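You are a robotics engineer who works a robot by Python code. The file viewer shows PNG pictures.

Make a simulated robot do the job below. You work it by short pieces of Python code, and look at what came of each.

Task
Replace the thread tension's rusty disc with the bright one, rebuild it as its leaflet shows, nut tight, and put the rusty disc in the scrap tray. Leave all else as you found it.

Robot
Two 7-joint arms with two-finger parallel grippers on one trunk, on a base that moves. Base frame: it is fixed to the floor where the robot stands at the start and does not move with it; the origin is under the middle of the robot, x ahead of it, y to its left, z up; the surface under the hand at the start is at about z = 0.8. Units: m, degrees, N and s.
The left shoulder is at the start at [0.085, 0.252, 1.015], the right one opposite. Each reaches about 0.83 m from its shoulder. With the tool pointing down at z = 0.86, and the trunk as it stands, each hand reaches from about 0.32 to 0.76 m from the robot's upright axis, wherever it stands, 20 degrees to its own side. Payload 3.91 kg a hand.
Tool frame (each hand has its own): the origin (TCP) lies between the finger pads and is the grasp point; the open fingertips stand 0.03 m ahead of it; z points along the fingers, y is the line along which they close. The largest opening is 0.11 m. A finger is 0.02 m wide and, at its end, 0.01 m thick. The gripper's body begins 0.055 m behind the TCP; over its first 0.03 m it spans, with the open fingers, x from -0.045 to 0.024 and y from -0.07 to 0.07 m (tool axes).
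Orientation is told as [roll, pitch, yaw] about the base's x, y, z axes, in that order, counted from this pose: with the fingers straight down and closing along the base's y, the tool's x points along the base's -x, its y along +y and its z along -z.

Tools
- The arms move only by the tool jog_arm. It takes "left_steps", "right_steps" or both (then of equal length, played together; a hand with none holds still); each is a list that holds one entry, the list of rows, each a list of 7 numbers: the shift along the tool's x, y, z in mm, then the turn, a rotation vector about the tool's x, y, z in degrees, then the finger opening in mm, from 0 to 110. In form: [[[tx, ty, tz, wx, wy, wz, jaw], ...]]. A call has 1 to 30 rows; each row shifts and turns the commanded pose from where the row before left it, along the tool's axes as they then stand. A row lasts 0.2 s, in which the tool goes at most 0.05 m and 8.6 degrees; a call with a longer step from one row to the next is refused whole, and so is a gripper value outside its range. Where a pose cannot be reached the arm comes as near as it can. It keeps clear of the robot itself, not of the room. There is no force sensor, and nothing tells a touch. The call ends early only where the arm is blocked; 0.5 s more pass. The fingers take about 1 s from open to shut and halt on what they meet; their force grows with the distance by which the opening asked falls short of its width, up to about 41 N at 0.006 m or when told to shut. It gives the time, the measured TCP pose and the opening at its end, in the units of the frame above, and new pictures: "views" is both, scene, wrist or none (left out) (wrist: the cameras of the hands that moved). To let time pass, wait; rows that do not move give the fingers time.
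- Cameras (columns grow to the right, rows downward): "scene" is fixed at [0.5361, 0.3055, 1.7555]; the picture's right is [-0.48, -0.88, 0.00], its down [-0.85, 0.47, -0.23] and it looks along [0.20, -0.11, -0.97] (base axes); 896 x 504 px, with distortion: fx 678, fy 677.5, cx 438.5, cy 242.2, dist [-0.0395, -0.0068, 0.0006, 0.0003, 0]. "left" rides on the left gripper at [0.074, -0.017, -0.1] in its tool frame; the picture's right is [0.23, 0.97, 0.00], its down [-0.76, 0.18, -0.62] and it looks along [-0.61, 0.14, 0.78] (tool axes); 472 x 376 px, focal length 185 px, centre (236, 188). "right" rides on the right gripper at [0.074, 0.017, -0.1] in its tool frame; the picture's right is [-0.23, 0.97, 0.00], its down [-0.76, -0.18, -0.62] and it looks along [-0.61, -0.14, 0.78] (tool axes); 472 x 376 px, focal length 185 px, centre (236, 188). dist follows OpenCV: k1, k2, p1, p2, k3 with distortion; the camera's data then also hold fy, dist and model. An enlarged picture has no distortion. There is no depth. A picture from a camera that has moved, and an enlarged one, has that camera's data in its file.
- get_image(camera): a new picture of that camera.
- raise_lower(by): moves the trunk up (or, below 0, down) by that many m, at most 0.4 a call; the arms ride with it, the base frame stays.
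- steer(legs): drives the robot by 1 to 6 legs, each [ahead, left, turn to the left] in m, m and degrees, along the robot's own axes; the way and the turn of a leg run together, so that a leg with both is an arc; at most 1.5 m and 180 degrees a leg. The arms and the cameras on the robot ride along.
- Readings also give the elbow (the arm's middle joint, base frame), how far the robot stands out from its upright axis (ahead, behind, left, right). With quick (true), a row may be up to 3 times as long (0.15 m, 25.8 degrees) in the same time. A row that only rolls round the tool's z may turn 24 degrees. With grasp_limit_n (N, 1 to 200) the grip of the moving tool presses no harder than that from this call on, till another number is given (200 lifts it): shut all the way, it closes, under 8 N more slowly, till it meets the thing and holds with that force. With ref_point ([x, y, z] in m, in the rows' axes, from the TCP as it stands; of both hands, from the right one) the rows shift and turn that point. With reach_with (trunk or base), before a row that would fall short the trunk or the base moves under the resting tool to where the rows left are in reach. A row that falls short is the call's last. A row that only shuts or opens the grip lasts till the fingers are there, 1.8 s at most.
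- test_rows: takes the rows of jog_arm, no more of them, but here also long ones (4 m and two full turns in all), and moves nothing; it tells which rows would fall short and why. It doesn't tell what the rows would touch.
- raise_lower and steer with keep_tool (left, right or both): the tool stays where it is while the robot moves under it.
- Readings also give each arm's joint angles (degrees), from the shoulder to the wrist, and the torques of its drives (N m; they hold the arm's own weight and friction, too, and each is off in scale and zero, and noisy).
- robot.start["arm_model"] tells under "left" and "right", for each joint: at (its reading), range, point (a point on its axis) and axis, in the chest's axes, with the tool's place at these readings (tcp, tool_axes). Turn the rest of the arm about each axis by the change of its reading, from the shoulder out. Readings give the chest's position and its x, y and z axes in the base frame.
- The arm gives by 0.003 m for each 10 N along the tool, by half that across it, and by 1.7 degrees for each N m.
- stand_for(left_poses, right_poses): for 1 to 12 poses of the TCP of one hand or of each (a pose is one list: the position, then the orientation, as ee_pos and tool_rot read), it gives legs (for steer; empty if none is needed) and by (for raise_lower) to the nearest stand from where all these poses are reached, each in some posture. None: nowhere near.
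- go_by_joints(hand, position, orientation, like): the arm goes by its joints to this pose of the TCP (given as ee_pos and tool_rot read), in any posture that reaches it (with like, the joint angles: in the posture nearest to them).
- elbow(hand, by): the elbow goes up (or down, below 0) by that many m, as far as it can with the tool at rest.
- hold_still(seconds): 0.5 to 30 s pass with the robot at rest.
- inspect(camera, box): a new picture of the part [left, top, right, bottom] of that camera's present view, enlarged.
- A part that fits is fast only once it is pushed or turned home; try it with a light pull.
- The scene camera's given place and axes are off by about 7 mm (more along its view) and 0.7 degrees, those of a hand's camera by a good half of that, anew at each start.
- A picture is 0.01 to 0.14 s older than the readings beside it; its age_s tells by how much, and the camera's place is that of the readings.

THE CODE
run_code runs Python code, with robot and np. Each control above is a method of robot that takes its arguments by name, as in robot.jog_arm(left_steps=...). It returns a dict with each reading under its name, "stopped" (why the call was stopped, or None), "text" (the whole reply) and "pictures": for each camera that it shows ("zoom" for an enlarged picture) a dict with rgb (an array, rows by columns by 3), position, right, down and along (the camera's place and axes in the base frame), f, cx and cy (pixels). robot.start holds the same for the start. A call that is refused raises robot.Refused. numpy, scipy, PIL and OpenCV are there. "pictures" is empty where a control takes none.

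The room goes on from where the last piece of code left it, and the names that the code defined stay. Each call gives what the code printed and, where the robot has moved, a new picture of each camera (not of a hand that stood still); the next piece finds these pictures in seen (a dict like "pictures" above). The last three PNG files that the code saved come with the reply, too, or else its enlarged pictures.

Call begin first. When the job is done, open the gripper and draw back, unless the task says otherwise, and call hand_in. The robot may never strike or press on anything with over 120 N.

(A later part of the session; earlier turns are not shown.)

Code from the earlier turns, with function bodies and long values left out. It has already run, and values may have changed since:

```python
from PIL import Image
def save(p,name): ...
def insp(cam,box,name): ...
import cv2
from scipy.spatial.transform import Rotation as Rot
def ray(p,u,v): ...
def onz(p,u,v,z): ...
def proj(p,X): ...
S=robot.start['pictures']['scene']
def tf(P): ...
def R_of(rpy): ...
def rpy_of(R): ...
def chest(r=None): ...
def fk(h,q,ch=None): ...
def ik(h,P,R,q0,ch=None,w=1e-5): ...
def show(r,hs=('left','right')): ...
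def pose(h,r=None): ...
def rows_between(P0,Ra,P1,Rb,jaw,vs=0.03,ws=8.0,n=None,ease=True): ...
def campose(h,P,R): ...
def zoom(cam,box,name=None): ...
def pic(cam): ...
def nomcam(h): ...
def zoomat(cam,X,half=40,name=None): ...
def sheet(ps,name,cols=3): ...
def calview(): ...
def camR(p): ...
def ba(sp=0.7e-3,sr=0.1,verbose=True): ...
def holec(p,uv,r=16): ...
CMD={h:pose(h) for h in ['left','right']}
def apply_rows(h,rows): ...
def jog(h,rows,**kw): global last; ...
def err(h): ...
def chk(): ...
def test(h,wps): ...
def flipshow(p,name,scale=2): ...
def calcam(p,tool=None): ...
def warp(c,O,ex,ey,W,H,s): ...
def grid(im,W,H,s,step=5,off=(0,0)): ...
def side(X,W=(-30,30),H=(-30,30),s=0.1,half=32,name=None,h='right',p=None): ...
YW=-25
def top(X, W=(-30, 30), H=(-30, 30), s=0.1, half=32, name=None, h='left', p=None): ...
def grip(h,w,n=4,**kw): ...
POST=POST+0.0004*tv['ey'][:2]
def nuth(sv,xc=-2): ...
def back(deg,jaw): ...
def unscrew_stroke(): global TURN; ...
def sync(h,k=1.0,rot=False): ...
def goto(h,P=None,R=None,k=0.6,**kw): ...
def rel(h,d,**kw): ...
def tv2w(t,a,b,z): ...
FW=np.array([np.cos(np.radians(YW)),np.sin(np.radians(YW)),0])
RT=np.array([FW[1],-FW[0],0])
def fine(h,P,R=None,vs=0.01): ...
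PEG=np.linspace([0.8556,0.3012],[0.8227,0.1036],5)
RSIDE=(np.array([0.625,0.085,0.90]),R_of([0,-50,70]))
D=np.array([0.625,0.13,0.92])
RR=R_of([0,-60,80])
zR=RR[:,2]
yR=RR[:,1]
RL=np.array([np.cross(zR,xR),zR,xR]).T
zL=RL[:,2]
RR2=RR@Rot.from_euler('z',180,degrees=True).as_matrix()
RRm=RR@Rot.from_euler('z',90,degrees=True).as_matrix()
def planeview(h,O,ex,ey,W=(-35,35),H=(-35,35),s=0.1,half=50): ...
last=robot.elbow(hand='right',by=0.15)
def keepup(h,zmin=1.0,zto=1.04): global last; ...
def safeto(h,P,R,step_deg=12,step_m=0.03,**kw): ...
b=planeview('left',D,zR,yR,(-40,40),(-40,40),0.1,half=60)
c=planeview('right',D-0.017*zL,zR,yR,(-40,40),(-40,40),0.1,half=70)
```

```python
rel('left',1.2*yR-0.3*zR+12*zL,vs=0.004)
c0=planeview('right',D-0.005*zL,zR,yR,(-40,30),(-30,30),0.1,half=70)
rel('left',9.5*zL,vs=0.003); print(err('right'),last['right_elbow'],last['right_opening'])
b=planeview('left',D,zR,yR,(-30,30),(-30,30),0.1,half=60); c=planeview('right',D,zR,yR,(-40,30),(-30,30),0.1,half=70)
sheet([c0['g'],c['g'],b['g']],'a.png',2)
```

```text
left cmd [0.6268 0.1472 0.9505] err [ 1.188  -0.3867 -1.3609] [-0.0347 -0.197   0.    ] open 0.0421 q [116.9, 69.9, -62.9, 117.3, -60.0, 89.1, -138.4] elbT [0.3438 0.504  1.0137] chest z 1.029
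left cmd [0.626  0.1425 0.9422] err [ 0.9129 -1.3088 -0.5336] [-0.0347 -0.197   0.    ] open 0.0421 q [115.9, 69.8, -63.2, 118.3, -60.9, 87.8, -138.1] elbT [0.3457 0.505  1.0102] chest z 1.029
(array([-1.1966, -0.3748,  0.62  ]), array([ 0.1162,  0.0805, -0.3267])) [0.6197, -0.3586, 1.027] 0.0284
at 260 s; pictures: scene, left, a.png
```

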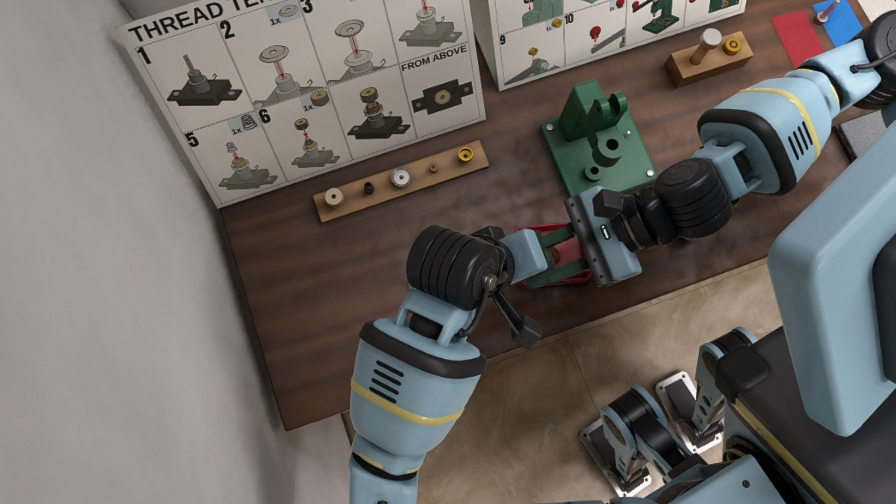

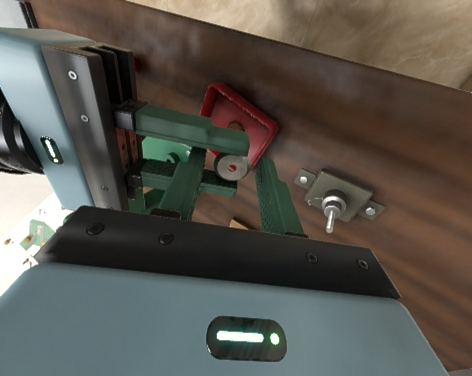

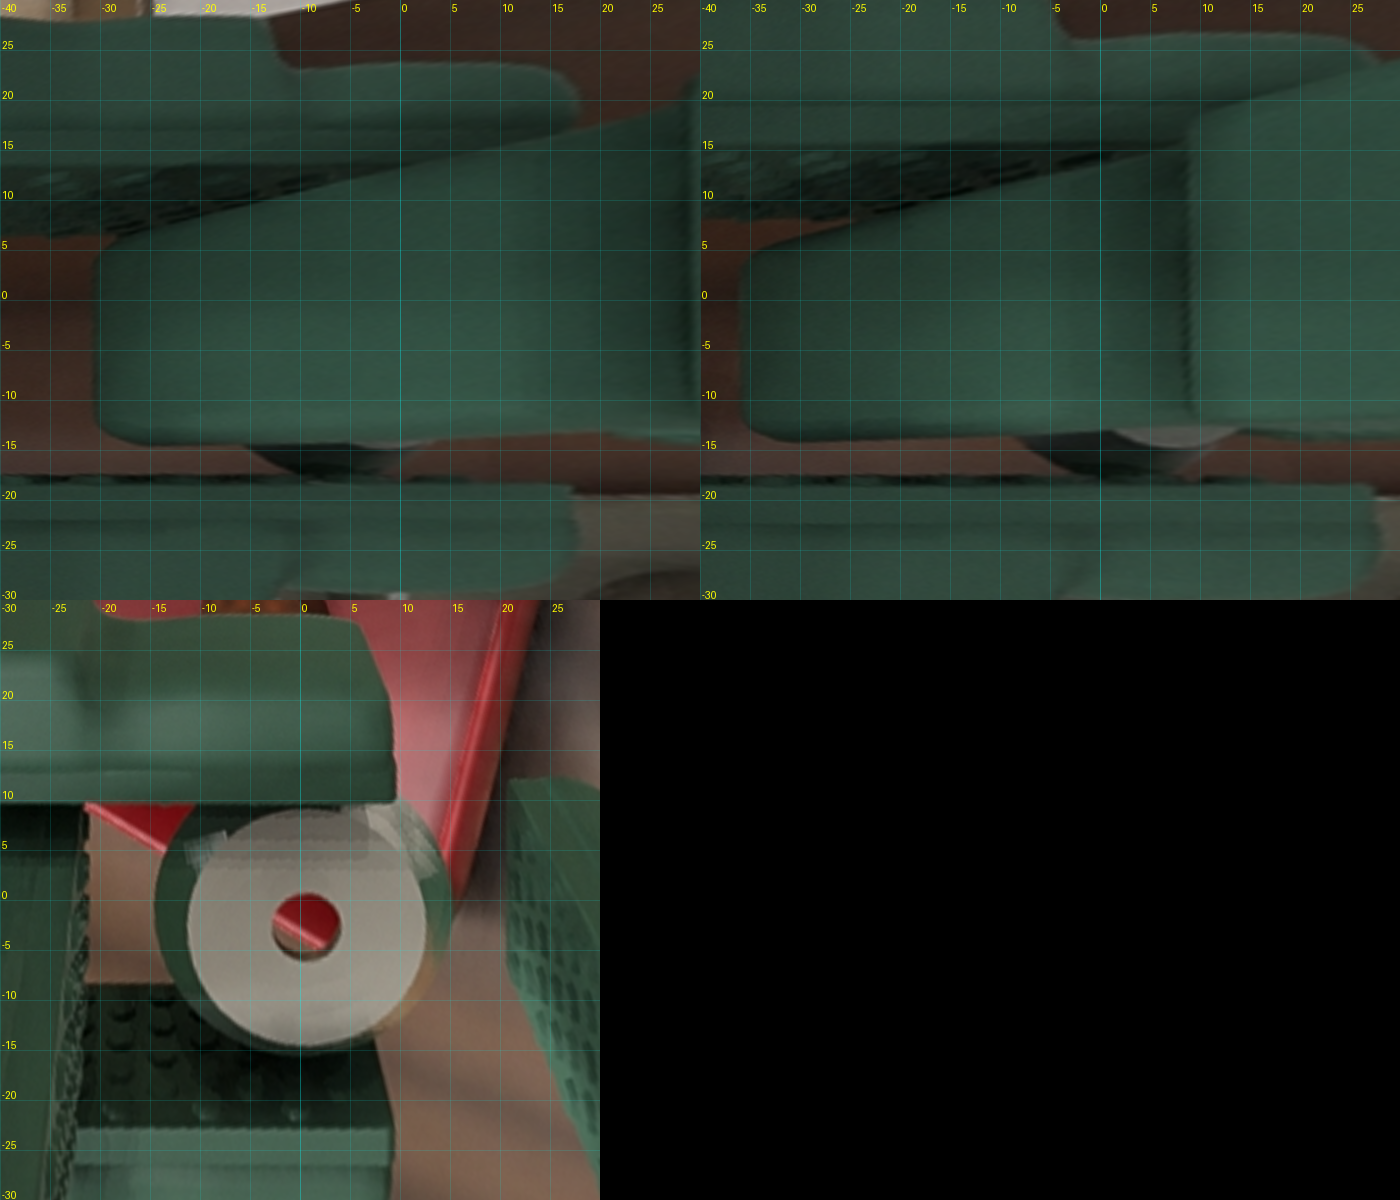

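```python
jog('left',[[0,0,0,0,0,0,35]]*2)
grip('left',0,4,grasp_limit_n=22); print(last['right_opening'],err('left'),err('right'))
b=planeview('left',D,zR,yR,(-30,30),(-30,30),0.1,half=60); Image.fromarray(b['g']).save('a.png')
```

```text
left opening 0.0283
0.0284 (array([ 0.9129, -1.2088, -0.5336]), array([-0.0347, -0.197 ,  0.    ])) (array([-1.1966, -0.3748,  0.62  ]), array([ 0.1162,  0.0805, -0.3267]))
at 263 s; pictures: scene, left, a.png
```

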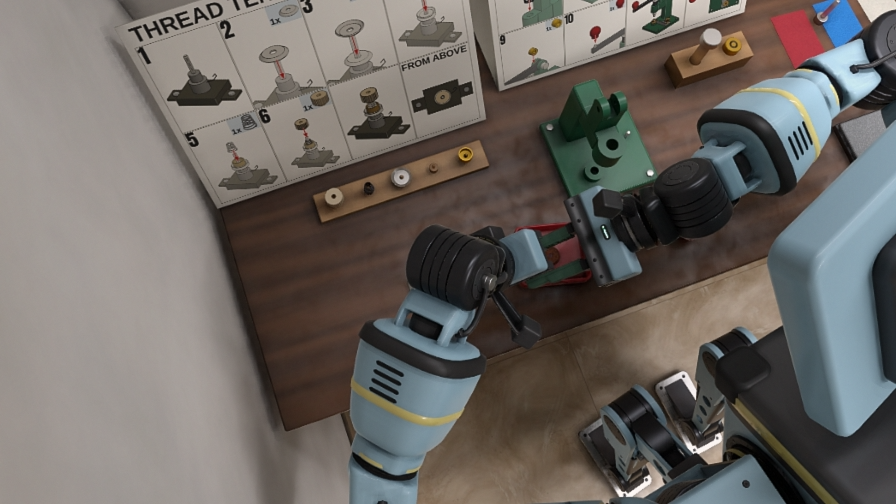

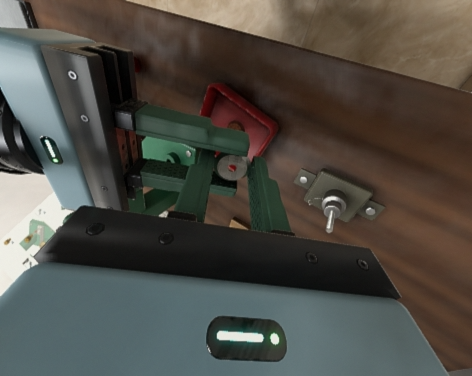

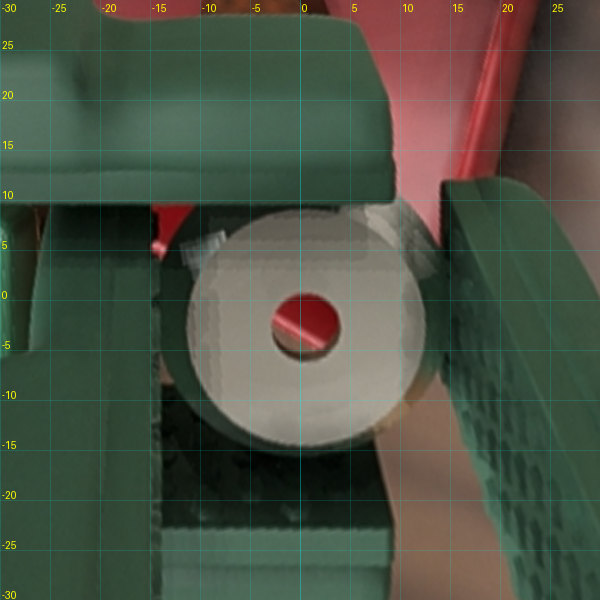

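```python
jog('right',[[0,0,0,0,0,0,w] for w in (34,50,50)]); print(last['left_opening'],last['right_opening'])
safeto('right',D-0.085*zR,RR2,vs=0.01)
goto('left',[0.685,0.20,0.945],R_of([-15,0,-15]),vs=0.02,ws=5)
goto('left',[*POST,0.93],R_of([0,0,YW]),vs=0.02,ws=5); print(last['right_elbow'])
t=top([*POST,0.905],(-25,25),(-25,25),0.1,half=40,name='a.png')
```

```text
0.0283 0.0503
1 3 [0.6245, -0.3747, 1.0328] [127.6, 6.0, -89.4, 107.0, -118.6, 35.8, 37.2] 0.0503
2 3 [0.618, -0.3961, 1.0431] [128.4, 9.2, -88.3, 110.7, -117.4, 36.8, 37.3] 0.0503
3 3 [0.617, -0.4117, 1.0517] [130.1, 12.1, -87.9, 113.6, -115.6, 36.9, 37.4] 0.0503
left cmd [0.685 0.2   0.945] err [ 0.6 -0.1  0.5] [-0.0261 -0.0965 -0.2   ] open 0.0283 q [124.4, 63.0, -68.7, 103.9, -71.5, 102.8, -149.7] elbT [0.3835 0.4893 1.0221] chest z 1.0232
left cmd [0.6848 0.2179 0.93  ] err [-1.5625 -1.631  -1.5   ] [-0.0422 -0.0907  0.1   ] open 0.0283 q [125.2, 62.5, -71.2, 109.5, -83.3, 107.6, -156.9] elbT [0.3895 0.4891 1.0208] chest z 1.0232
[0.618, -0.4131, 1.046]
at 270 s; pictures: scene, right, left, a.png
```

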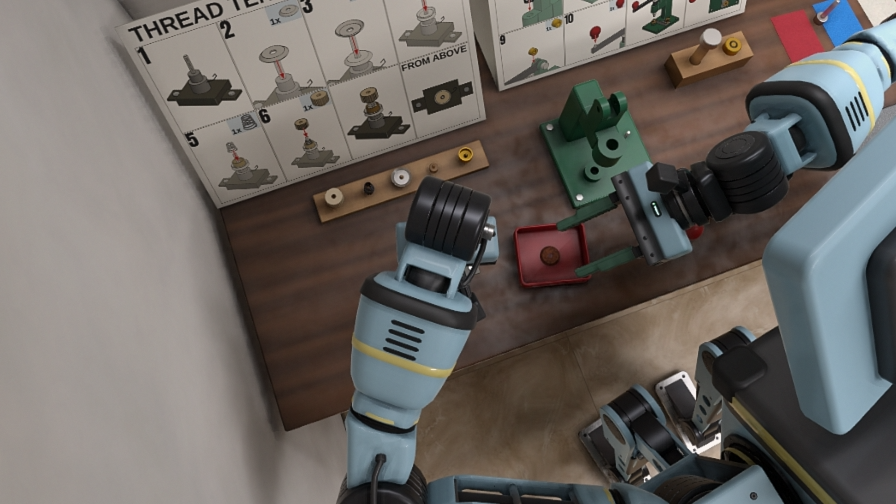

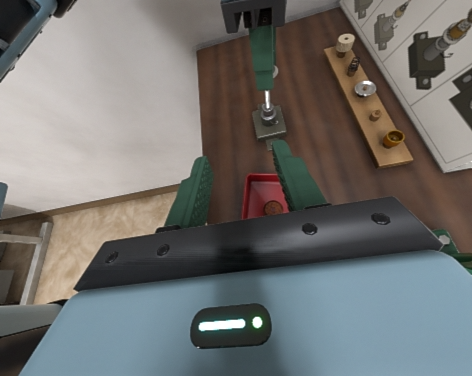

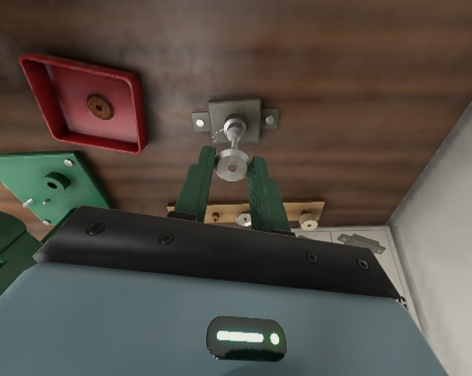

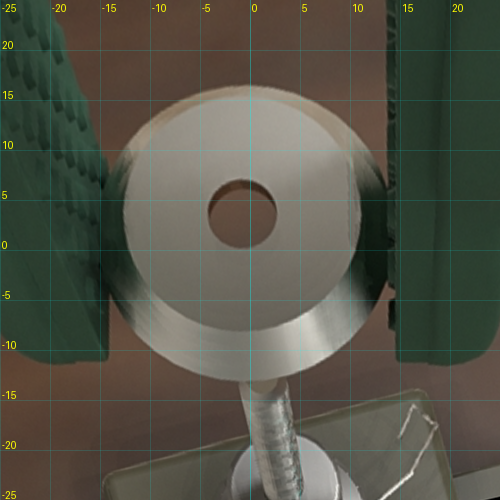

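```python
safeto('right',D-0.085*zR,RRm,step_deg=15)
safeto('right',D-0.085*zR,RR,step_deg=15)
safeto('right',*RSIDE)
fine('right',*RSIDE); print(last['right_elbow'])
a=side([*POST,0.885],(-25,25),(-30,30),0.1); Image.fromarray(a['g']).save('a.png')
```

```text
1 7 [0.6165, -0.4126, 1.0672] [134.6, 12.1, -90.9, 113.6, -115.2, 33.8, 27.6] 0.0503
2 7 [0.61, -0.4096, 1.0818] [137.2, 12.2, -93.4, 113.8, -115.3, 31.2, 16.6] 0.0503
3 7 [0.6071, -0.4105, 1.0963] [139.9, 11.7, -95.7, 113.8, -116.0, 29.2, 6.8] 0.0503
4 7 [0.605, -0.4094, 1.1119] [143.5, 11.3, -98.8, 114.0, -117.7, 26.2, -1.8] 0.0503
5 7 [0.5994, -0.4032, 1.1259] [146.6, 10.8, -101.8, 113.6, -118.4, 22.6, -11.9] 0.0503
6 7 [0.5927, -0.399, 1.1466] [150.7, 9.7, -105.3, 113.8, -122.0, 19.2, -17.9] 0.0503
7 7 [0.5835, -0.3941, 1.1634] [153.9, 8.9, -108.1, 113.7, -124.8, 16.1, -25.8] 0.0503
1 6 [0.5804, -0.3909, 1.1717] [156.0, 8.1, -110.3, 113.7, -130.5, 14.1, -33.8] 0.0503
2 6 [0.5747, -0.386, 1.1808] [157.5, 7.4, -111.8, 113.8, -135.8, 12.9, -42.0] 0.0503
3 6 [0.5754, -0.385, 1.1832] [158.7, 7.3, -112.3, 113.8, -135.1, 12.1, -57.2] 0.0503
4 6 [0.5763, -0.3894, 1.182] [157.5, 7.7, -111.6, 113.8, -132.7, 12.9, -75.1] 0.0503
5 6 [0.5721, -0.385, 1.1822] [158.3, 7.4, -111.8, 113.7, -132.4, 12.7, -89.8] 0.0503
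6 6 [0.5796, -0.3901, 1.1762] [156.7, 7.9, -111.0, 113.8, -132.2, 13.3, -106.4] 0.0503
1 3 [0.5793, -0.3677, 1.1766] [156.8, 4.0, -112.2, 111.9, -130.0, 17.0, -105.0] 0.0503
2 3 [0.5826, -0.3461, 1.169] [155.0, 0.8, -112.6, 109.8, -127.4, 20.9, -105.8] 0.0503
3 3 [0.5843, -0.325, 1.1626] [154.1, -3.0, -113.4, 106.7, -123.0, 24.3, -107.0] 0.0503
right at [0.625 0.085 0.9  ] err [-0.5 -0.3  0.8] [0.0219 0.0604 0.1766] 0.0503 [154.2, -3.0, -113.3, 106.8, -122.9, 24.3, -107.0]
[0.5823, -0.3259, 1.1612]
at 284 s; pictures: scene, right, a.png
```

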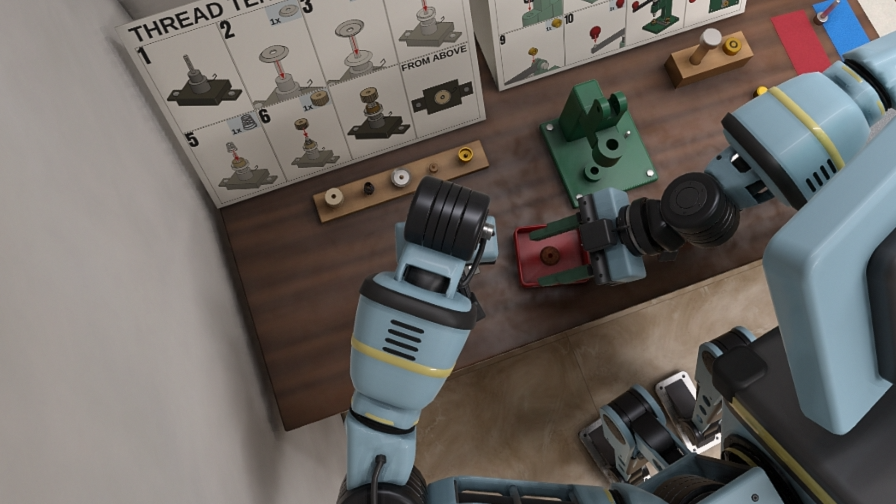

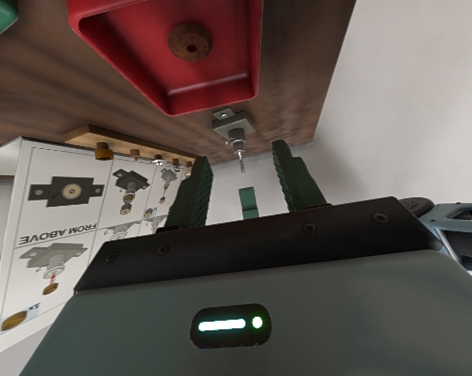

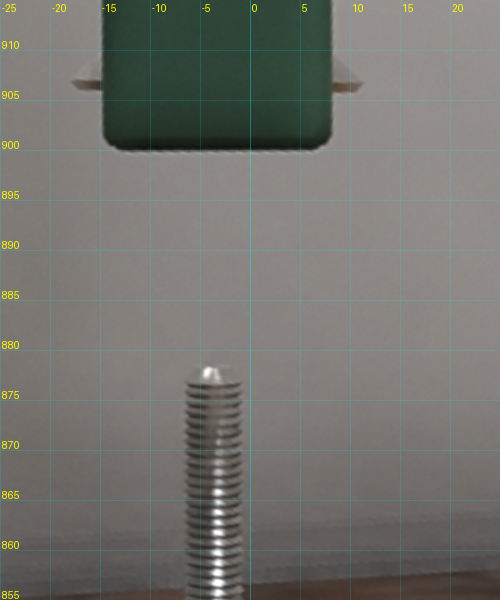

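```python
rel('left',(0,0,-26),vs=0.005)
def both(z,H=(-15,15),s=0.06):
    a=side([*POST,z],(-22,18),H,s); t=top([*POST,0.8792],(-20,20),H,s,half=32); sheet([a['g'],t['g']],'a.png',2); return a,t
a,t=both(0.877)
```

```text
left cmd [0.6848 0.2179 0.904 ] err [-0.9625  0.469   0.4   ] [-0.2235 -0.0063  0.0998] open 0.0283 q [123.2, 63.7, -73.3, 110.8, -85.2, 104.1, -157.3] elbT [0.3818 0.4925 1.0147] chest z 1.024
at 285 s; pictures: scene, left, a.png
```

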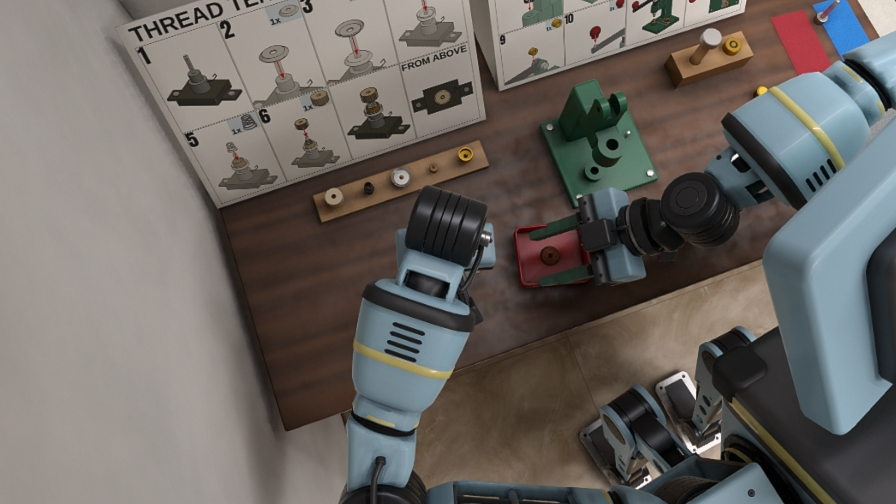

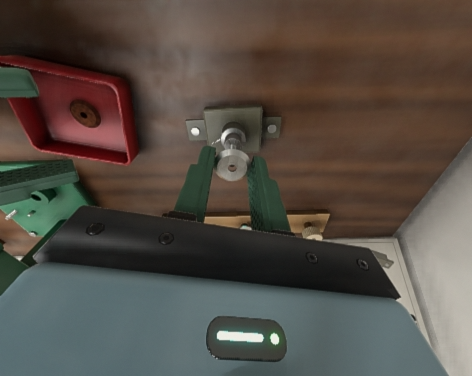

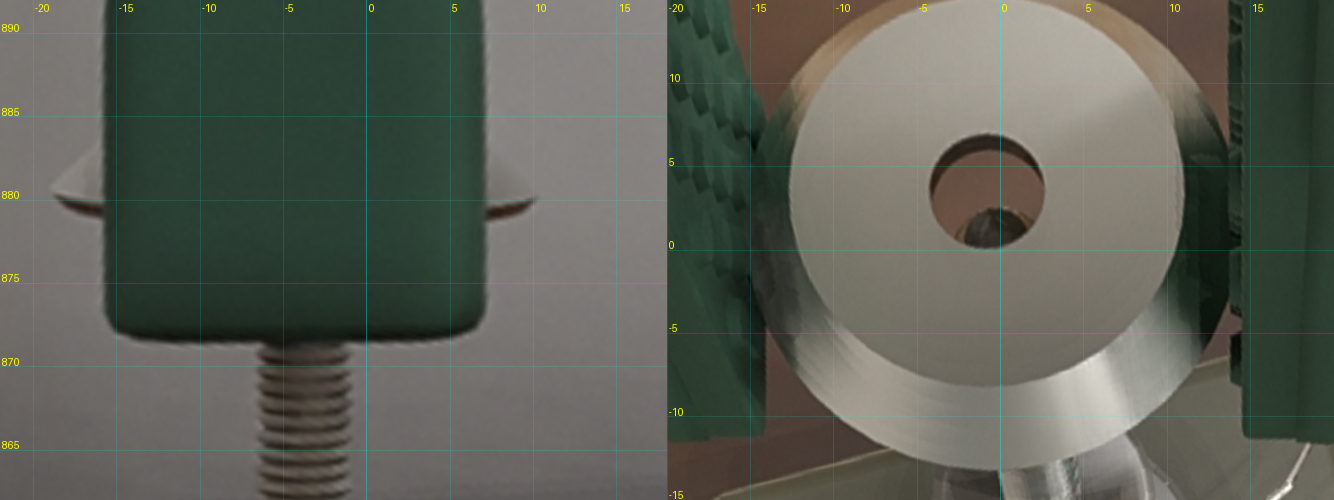

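```python
rel('left',0.4*FW+[0,0,-8],vs=0.002)
a,t=both(0.872)
```

```text
left cmd [0.6851 0.2178 0.896 ] err [-0.025   0.9381 -0.5   ] [-0.3142  0.0359  0.0997] open 0.0283 q [122.2, 63.9, -73.6, 110.9, -85.9, 103.2, -157.5] elbT [0.3808 0.4928 1.0111] chest z 1.024
at 286 s; pictures: scene, left, a.png
```

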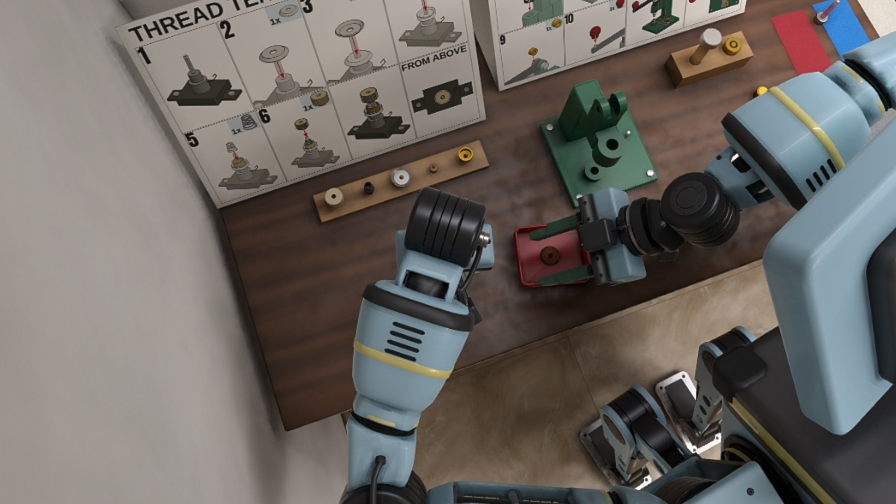

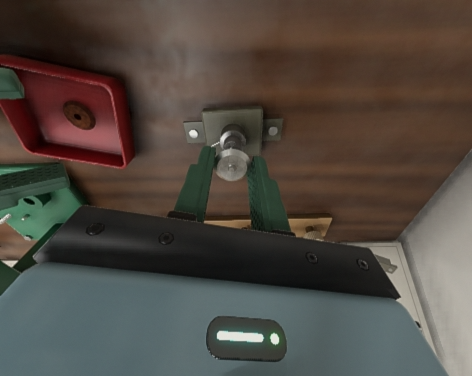

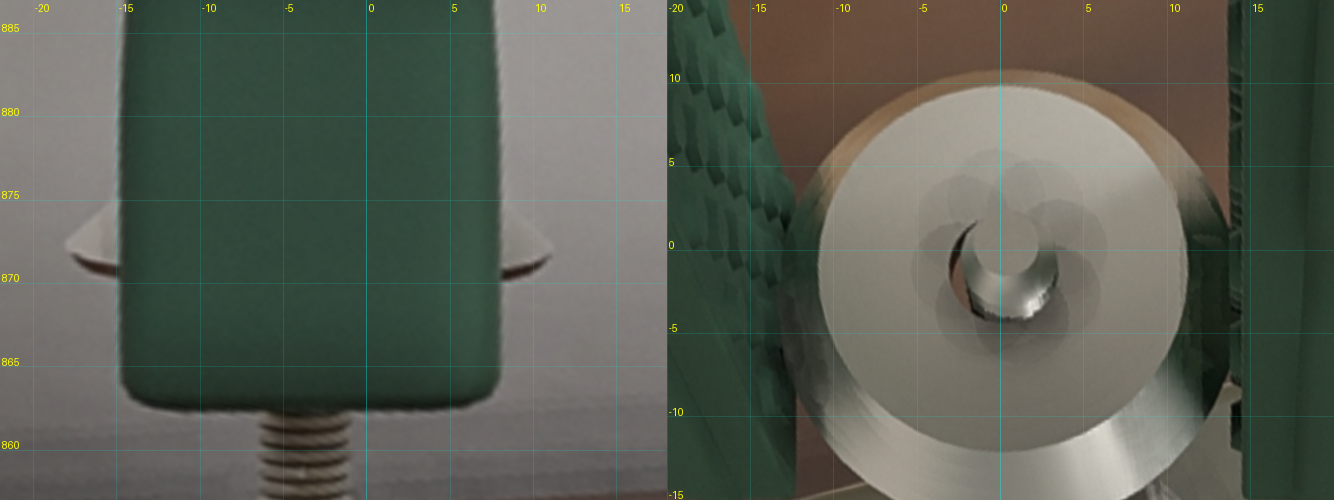

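```python
rel('left',0.3*RT+[0,0,-14],vs=0.003)
a0=side([*POST,0.855],(-22,18),(-22,15),0.06)
rel('left',(0,0,-12.6),vs=0.003)
a=side([*POST,0.855],(-22,18),(-22,15),0.06); sheet([a0['g'],a['g']],'a.png',2)
```

```text
left cmd [0.685  0.2175 0.882 ] err [-0.0983  1.51    0.1   ] [-0.1814  0.0842  0.2   ] open 0.0283 q [120.6, 64.0, -74.1, 111.3, -87.2, 101.7, -157.5] elbT [0.3783 0.4918 1.009 ] chest z 1.0241
left cmd [0.685  0.2175 0.8694] err [-0.9983  0.91   -1.3   ] [-0.2235 -0.0065  0.1998] open 0.0283 q [119.1, 64.4, -74.6, 111.9, -88.4, 100.1, -157.6] elbT [0.3755 0.4943 1.0022] chest z 1.024
at 289 s; pictures: scene, left, a.png
```

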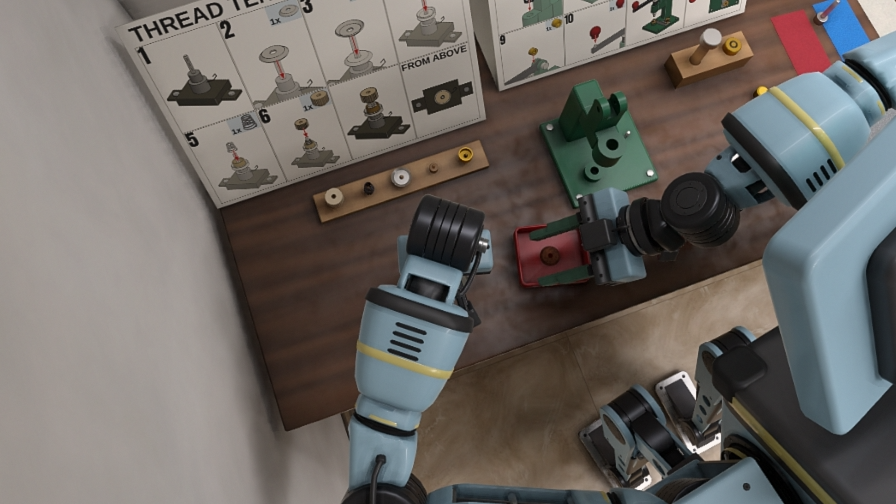

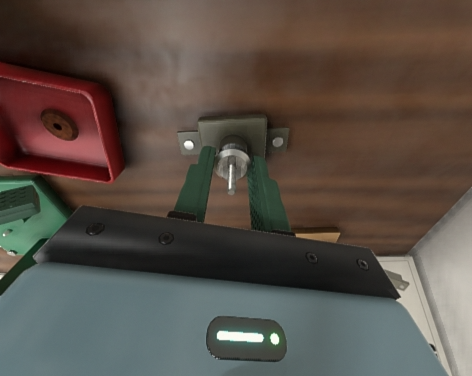

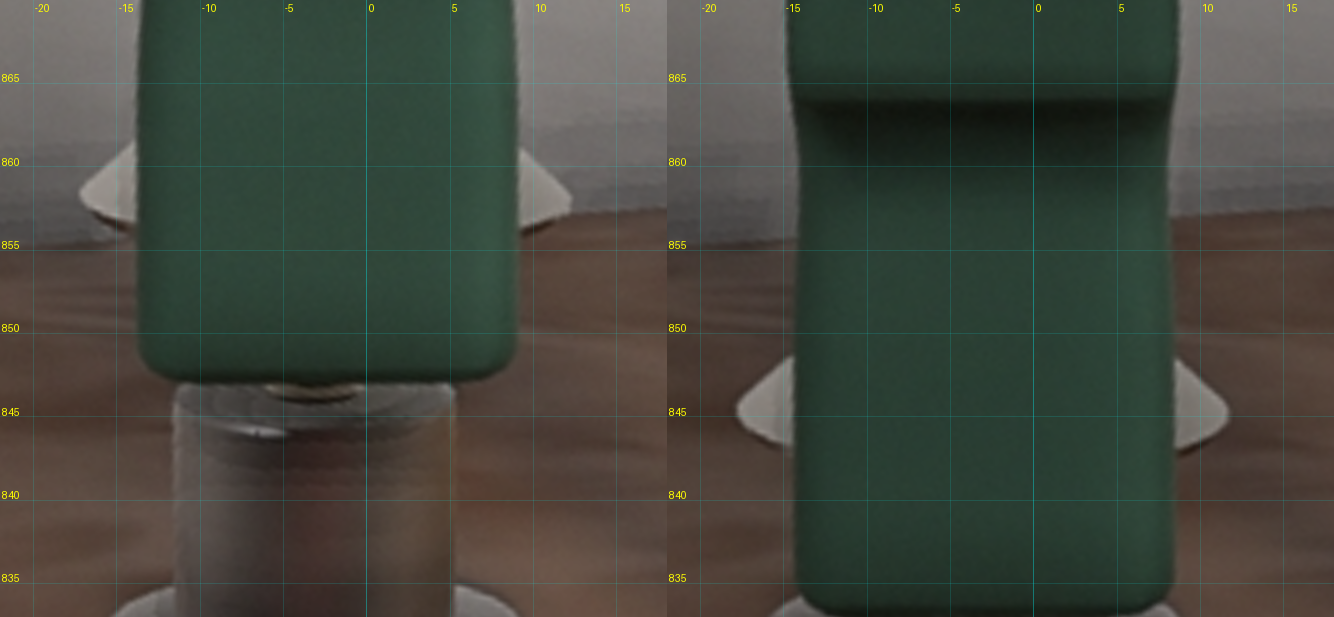

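```python
rel('left',(0,0,-0.8),vs=0.003,quiet=True)
jog('left',[[0,0,0,0,0,0,w] for w in (33,37,37)])
rel('left',(0,0,15),vs=0.005,quiet=True); rel('left',(0,0,48),quiet=True)
a=side([*POST,0.858],(-30,30),(-25,25),0.1)
goto('left',[*PEG[2],0.92],R_of([0,0,-10]))
fine('left',[*PEG[2],0.864])
b=side([*PEG[2],0.835],(-35,35),(-25,25),0.1); t=top([*PEG[2],0.8265],(-30,30),(-25,25),0.1,half=45)
sheet([a['g'],b['g'],t['g']],'a.png',2)
```

```text
left cmd [0.8392 0.2024 0.92  ] err [-0.15  0.    0.2 ] [ 0.162  -0.2318 -0.0997] open 0.0372 q [126.7, 38.7, -75.1, 67.9, -95.2, 105.3, -161.5] elbT [0.5011 0.4137 1.0309] chest z 1.0264
left at [0.8391 0.2024 0.864 ] err [ 1.25  0.2  -0.5 ] [ 0.162  -0.2318 -0.0997] 0.0372 [121.3, 40.2, -76.1, 70.7, -96.9, 99.9, -160.6]
at 296 s; pictures: scene, left, a.png
```

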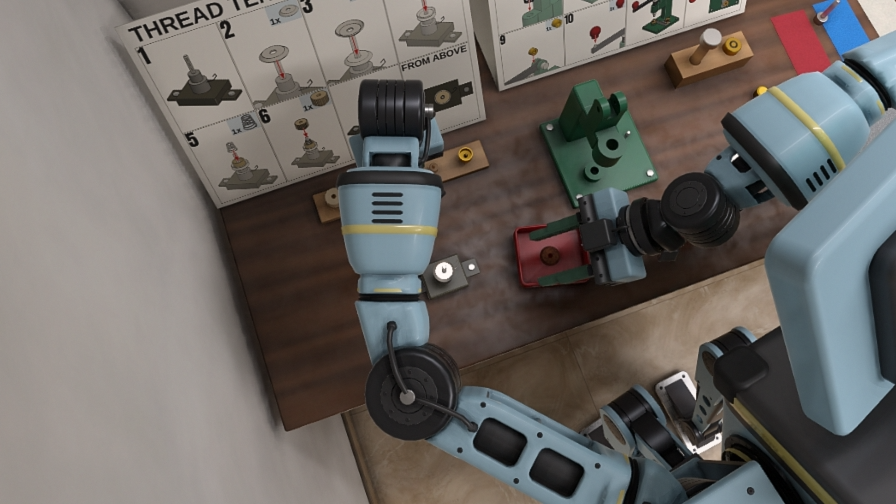

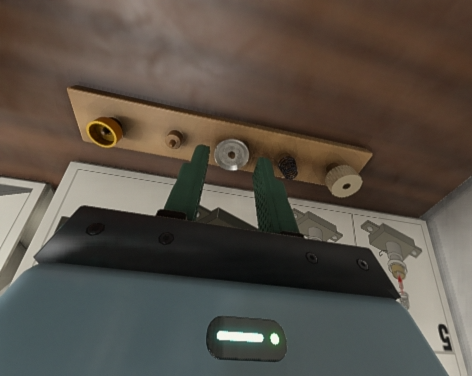

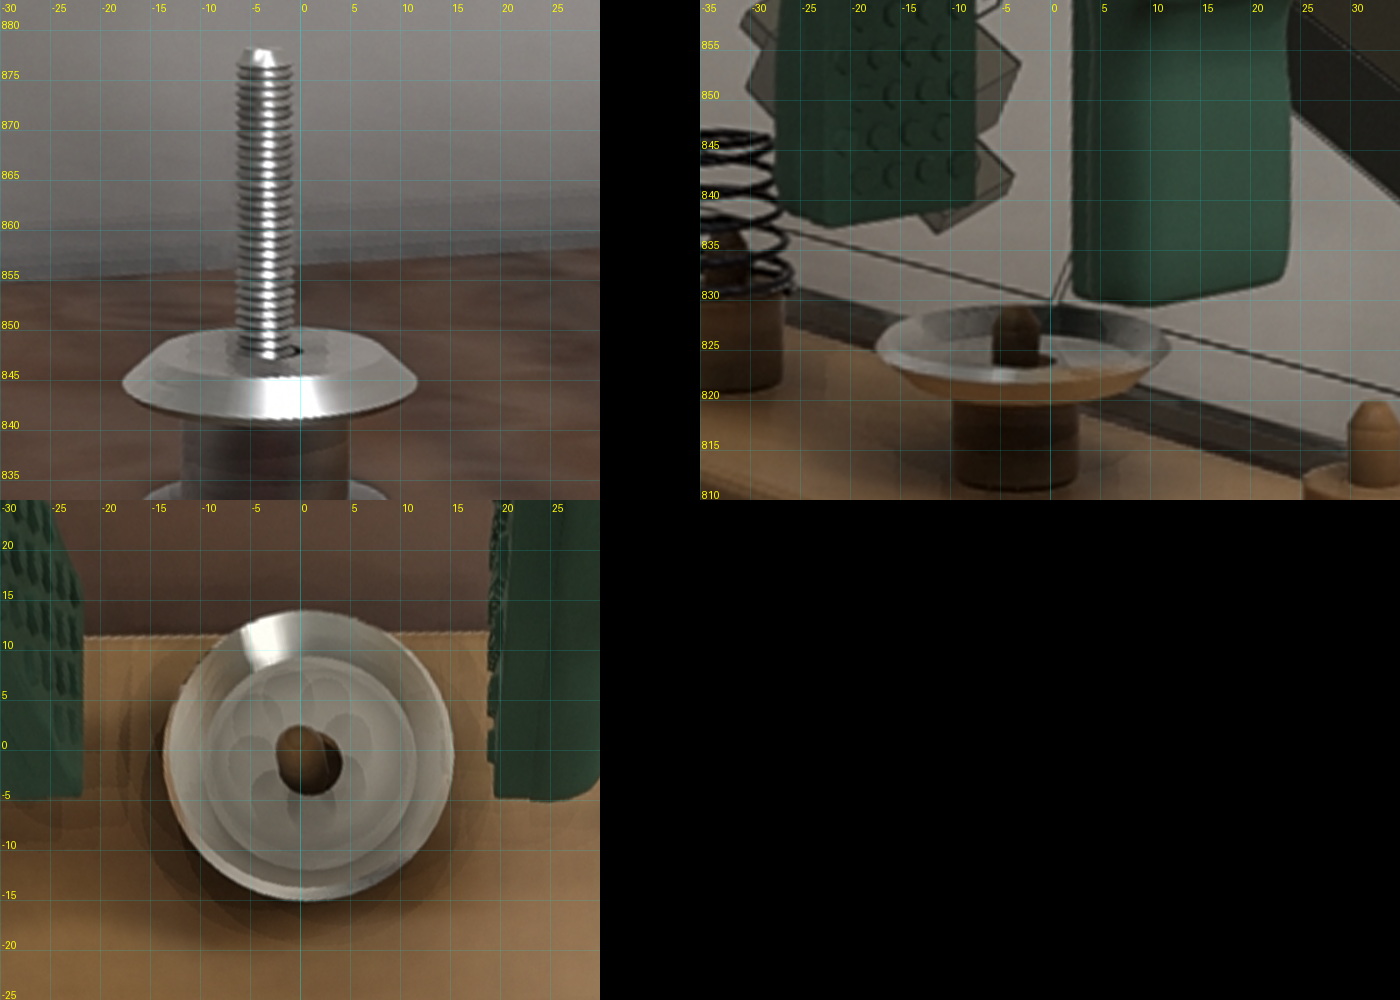

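```python
rel('left',0.6*t['ex']-0.4*t['ey']+[0,0,-12.0],vs=0.004)
grip('left',0,3,grasp_limit_n=20)
rel('left',(0,0,15),vs=0.003)
b=side([*PEG[2],0.835],(-30,30),(-25,25),0.1); Image.fromarray(b['g']).save('b.png')
rel('left',(0,0,60),quiet=True)
goto('left',[*POST,0.93],R_of([0,0,YW]))
fine('left',[*POST,0.914],vs=0.005)
a,t=both(0.882)
```

```text
left cmd [0.8387 0.2019 0.852 ] err [ 1.6481 -0.4786  1.1   ] [ 0.162  -0.2318 -0.0997] open 0.0372 q [120.1, 40.2, -76.3, 70.9, -97.4, 98.6, -160.4] elbT [0.4935 0.4205 0.9967] chest z 1.0264
left opening 0.0278
left cmd [0.8387 0.2019 0.867 ] err [ 1.2481 -0.3786  0.5   ] [ 0.162  -0.2318 -0.0997] open 0.0278 q [121.4, 40.2, -75.9, 71.0, -96.9, 100.2, -160.3] elbT [0.4949 0.418  1.0045] chest z 1.0264
left cmd [0.6848 0.2179 0.93  ] err [ 0.4375  0.569  -2.1   ] [ 0.0967 -0.2658  0.0003] open 0.0278 q [126.4, 62.9, -74.9, 109.5, -83.7, 105.4, -157.5] elbT [0.3846 0.489  1.0365] chest z 1.0322
left at [0.6848 0.2179 0.914 ] err [ 0.8375 -1.031   0.2   ] [ 0.029  -0.0797  0.0001] 0.0278 [124.8, 63.3, -75.3, 110.3, -84.9, 103.8, -157.4]
at 303 s; pictures: scene, left, b.png, a.png
```

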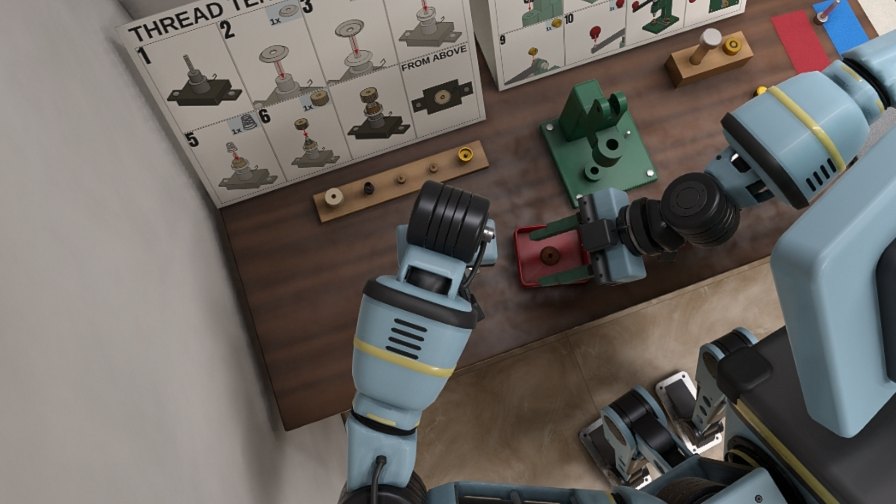

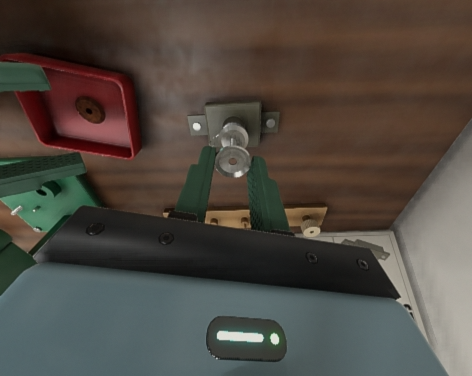

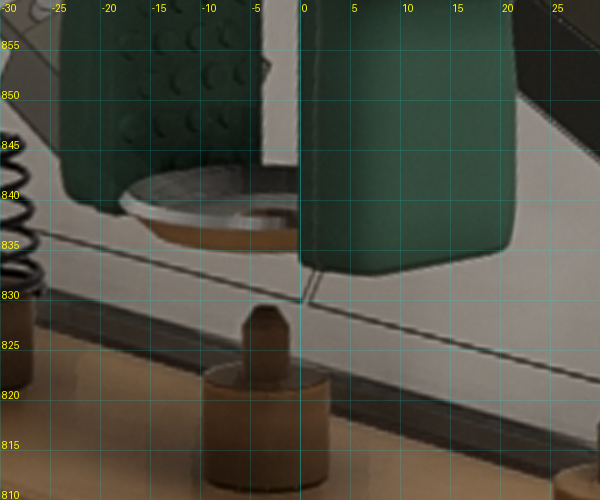

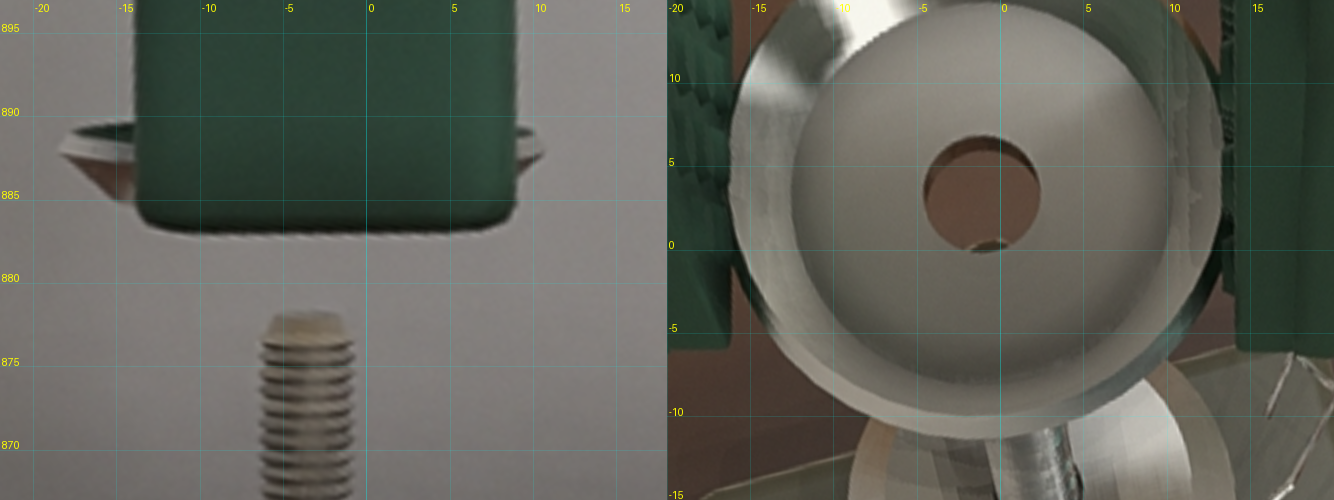

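```python
rel('left',0.2*FW-0.3*RT+[0,0,-4.5],vs=0.002)
a0,t0=both(0.88)
rel('left',(0,0,-6.5),vs=0.002)
a,t=both(0.875); sheet([a0['g'],t0['g'],a['g'],t['g']],'a.png',2)
```

```text
left cmd [0.6851 0.2181 0.9095] err [2.1294 0.8817 1.5   ] [-0.0193  0.0532 -0.0002] open 0.0278 q [124.3, 63.3, -75.5, 110.1, -85.4, 103.4, -157.7] elbT [0.381  0.4896 1.0256] chest z 1.0323
left cmd [0.6851 0.2181 0.903 ] err [ 0.7294 -0.3183  5.8   ] [ 0.029  -0.0797  0.0001] open 0.0278 q [123.9, 63.4, -75.5, 110.3, -85.8, 102.9, -157.8] elbT [0.3807 0.4918 1.0242] chest z 1.0329
at 306 s; pictures: scene, left, a.png
```

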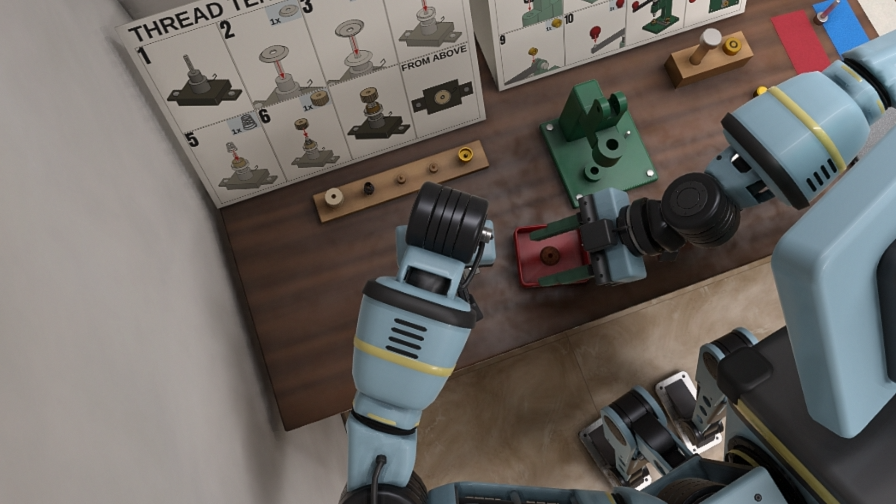

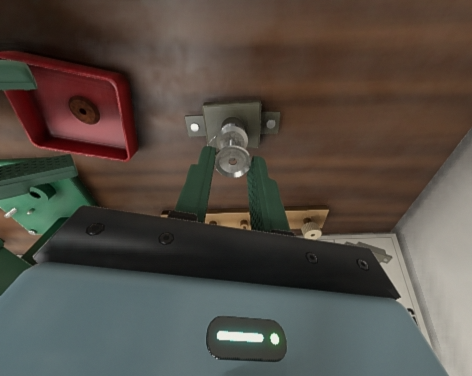

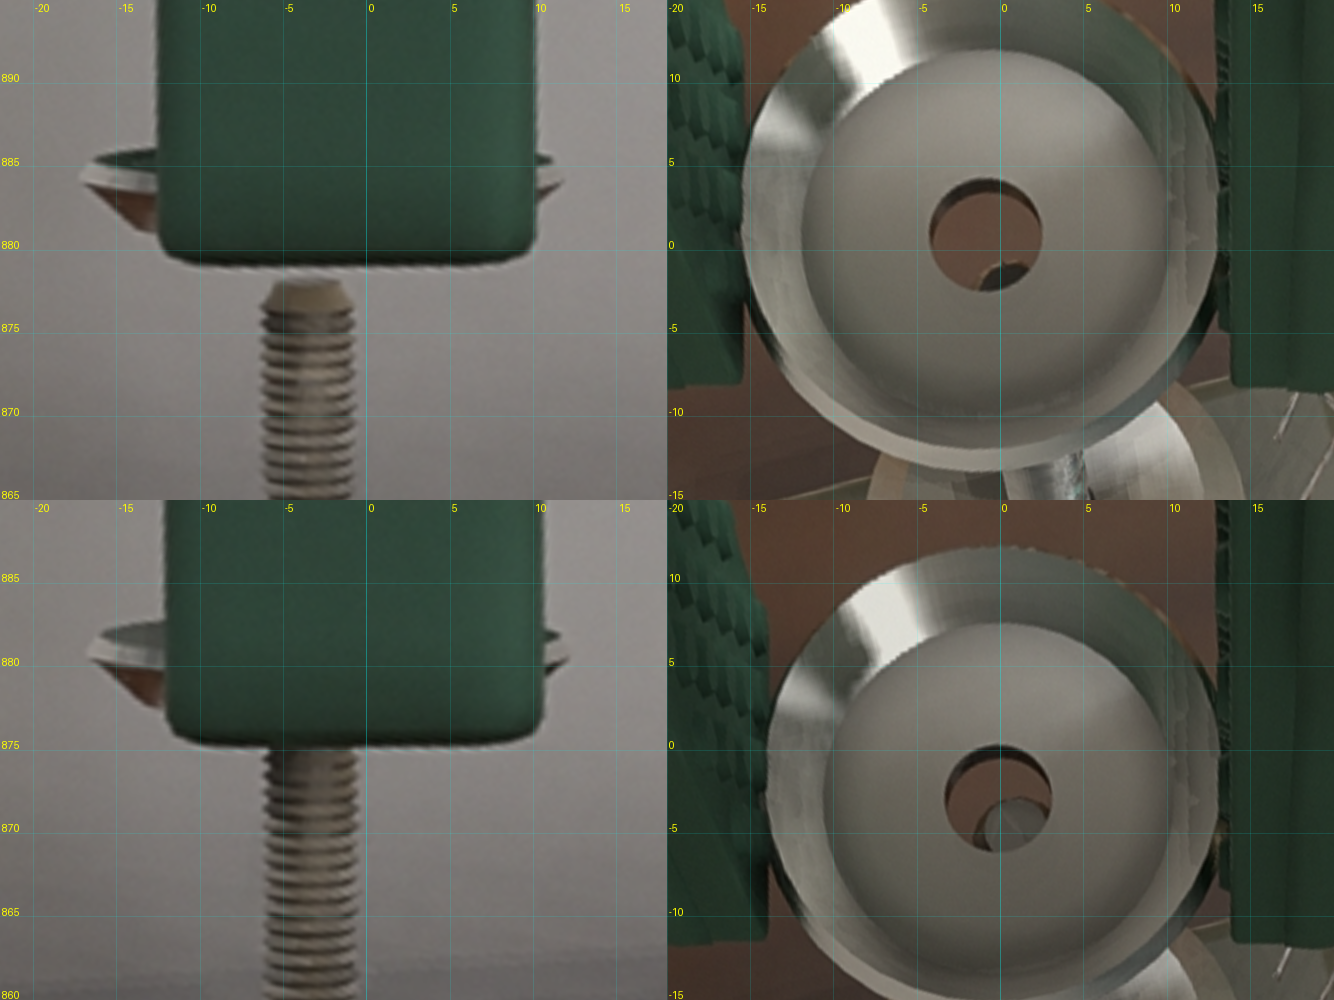

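```python
rel('left',np.array([0,0,4.0]),vs=0.002,quiet=True); sync('left')
rel('left',-1.1*FW+1.1*RT,vs=0.002)
a,t=both(0.88)
```

```text
left cmd [0.685  0.2172 0.9079] err [-0.6382 -1.0679 -0.9   ] [-0.104  -0.128  -0.1002] open 0.0278 q [123.9, 63.6, -75.4, 110.9, -85.5, 103.1, -157.3] elbT [0.3782 0.4921 1.025 ] chest z 1.0329
at 307 s; pictures: scene, a.png
```

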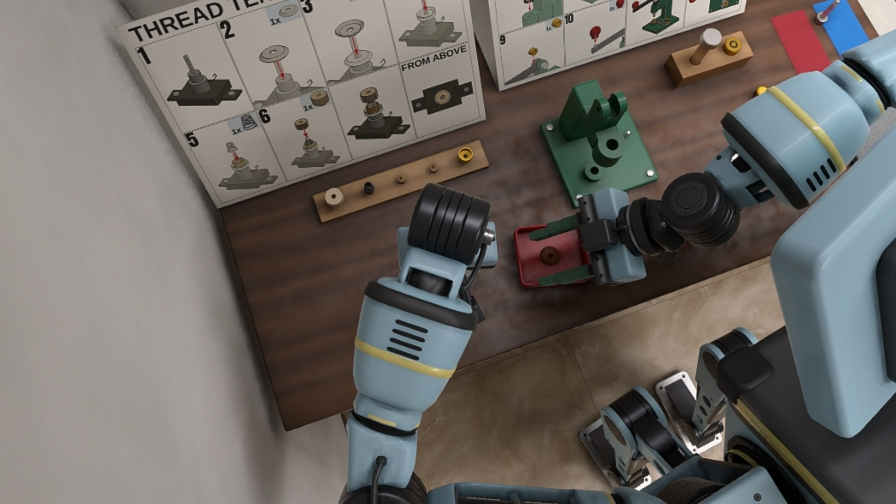

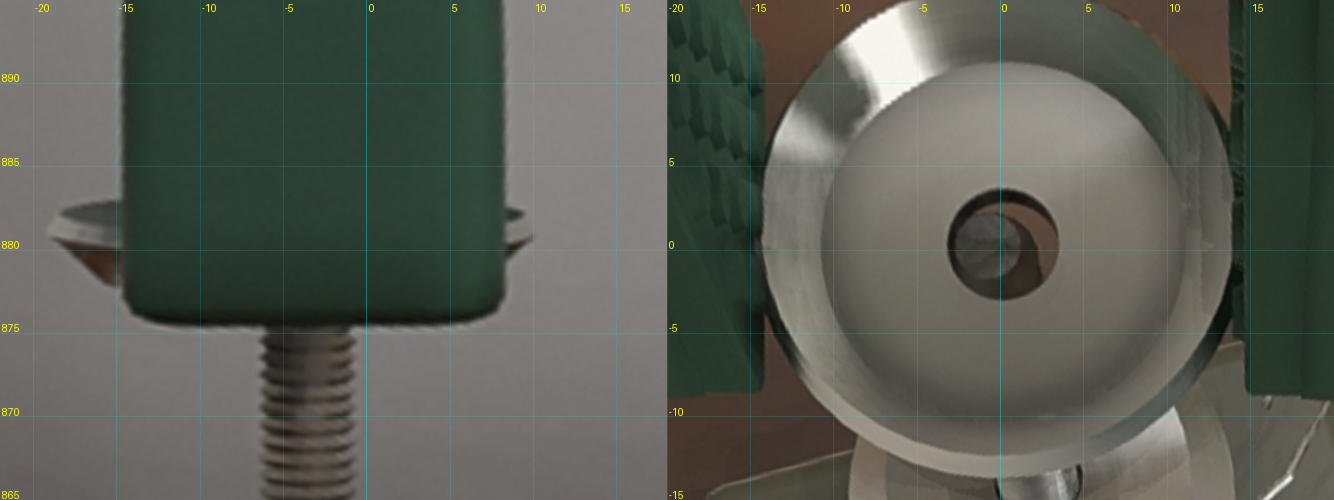

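```python
rel('left',0.4*FW-0.4*RT+[0,0,-2.0],vs=0.002)
a0,t0=both(0.878)
rel('left',(0,0,-3),vs=0.002)
a,t=both(0.875); sheet([a0['g'],t0['g'],a['g'],t['g']],'a.png',2)
```

```text
left cmd [0.6856 0.2174 0.9059] err [ 0.7302 -0.1614  1.    ] [ 0.029  -0.0797  0.0001] open 0.0278 q [123.7, 63.5, -75.4, 110.6, -85.7, 103.0, -157.5] elbT [0.3793 0.4905 1.027 ] chest z 1.0329
left cmd [0.6856 0.2174 0.9029] err [ 0.5302 -0.2614  1.3   ] [ 0.0713  0.0108 -0.0999] open 0.0278 q [123.4, 63.5, -75.6, 110.7, -86.0, 102.6, -157.5] elbT [0.379  0.4891 1.0245] chest z 1.0329
at 308 s; pictures: scene, left, a.png
```

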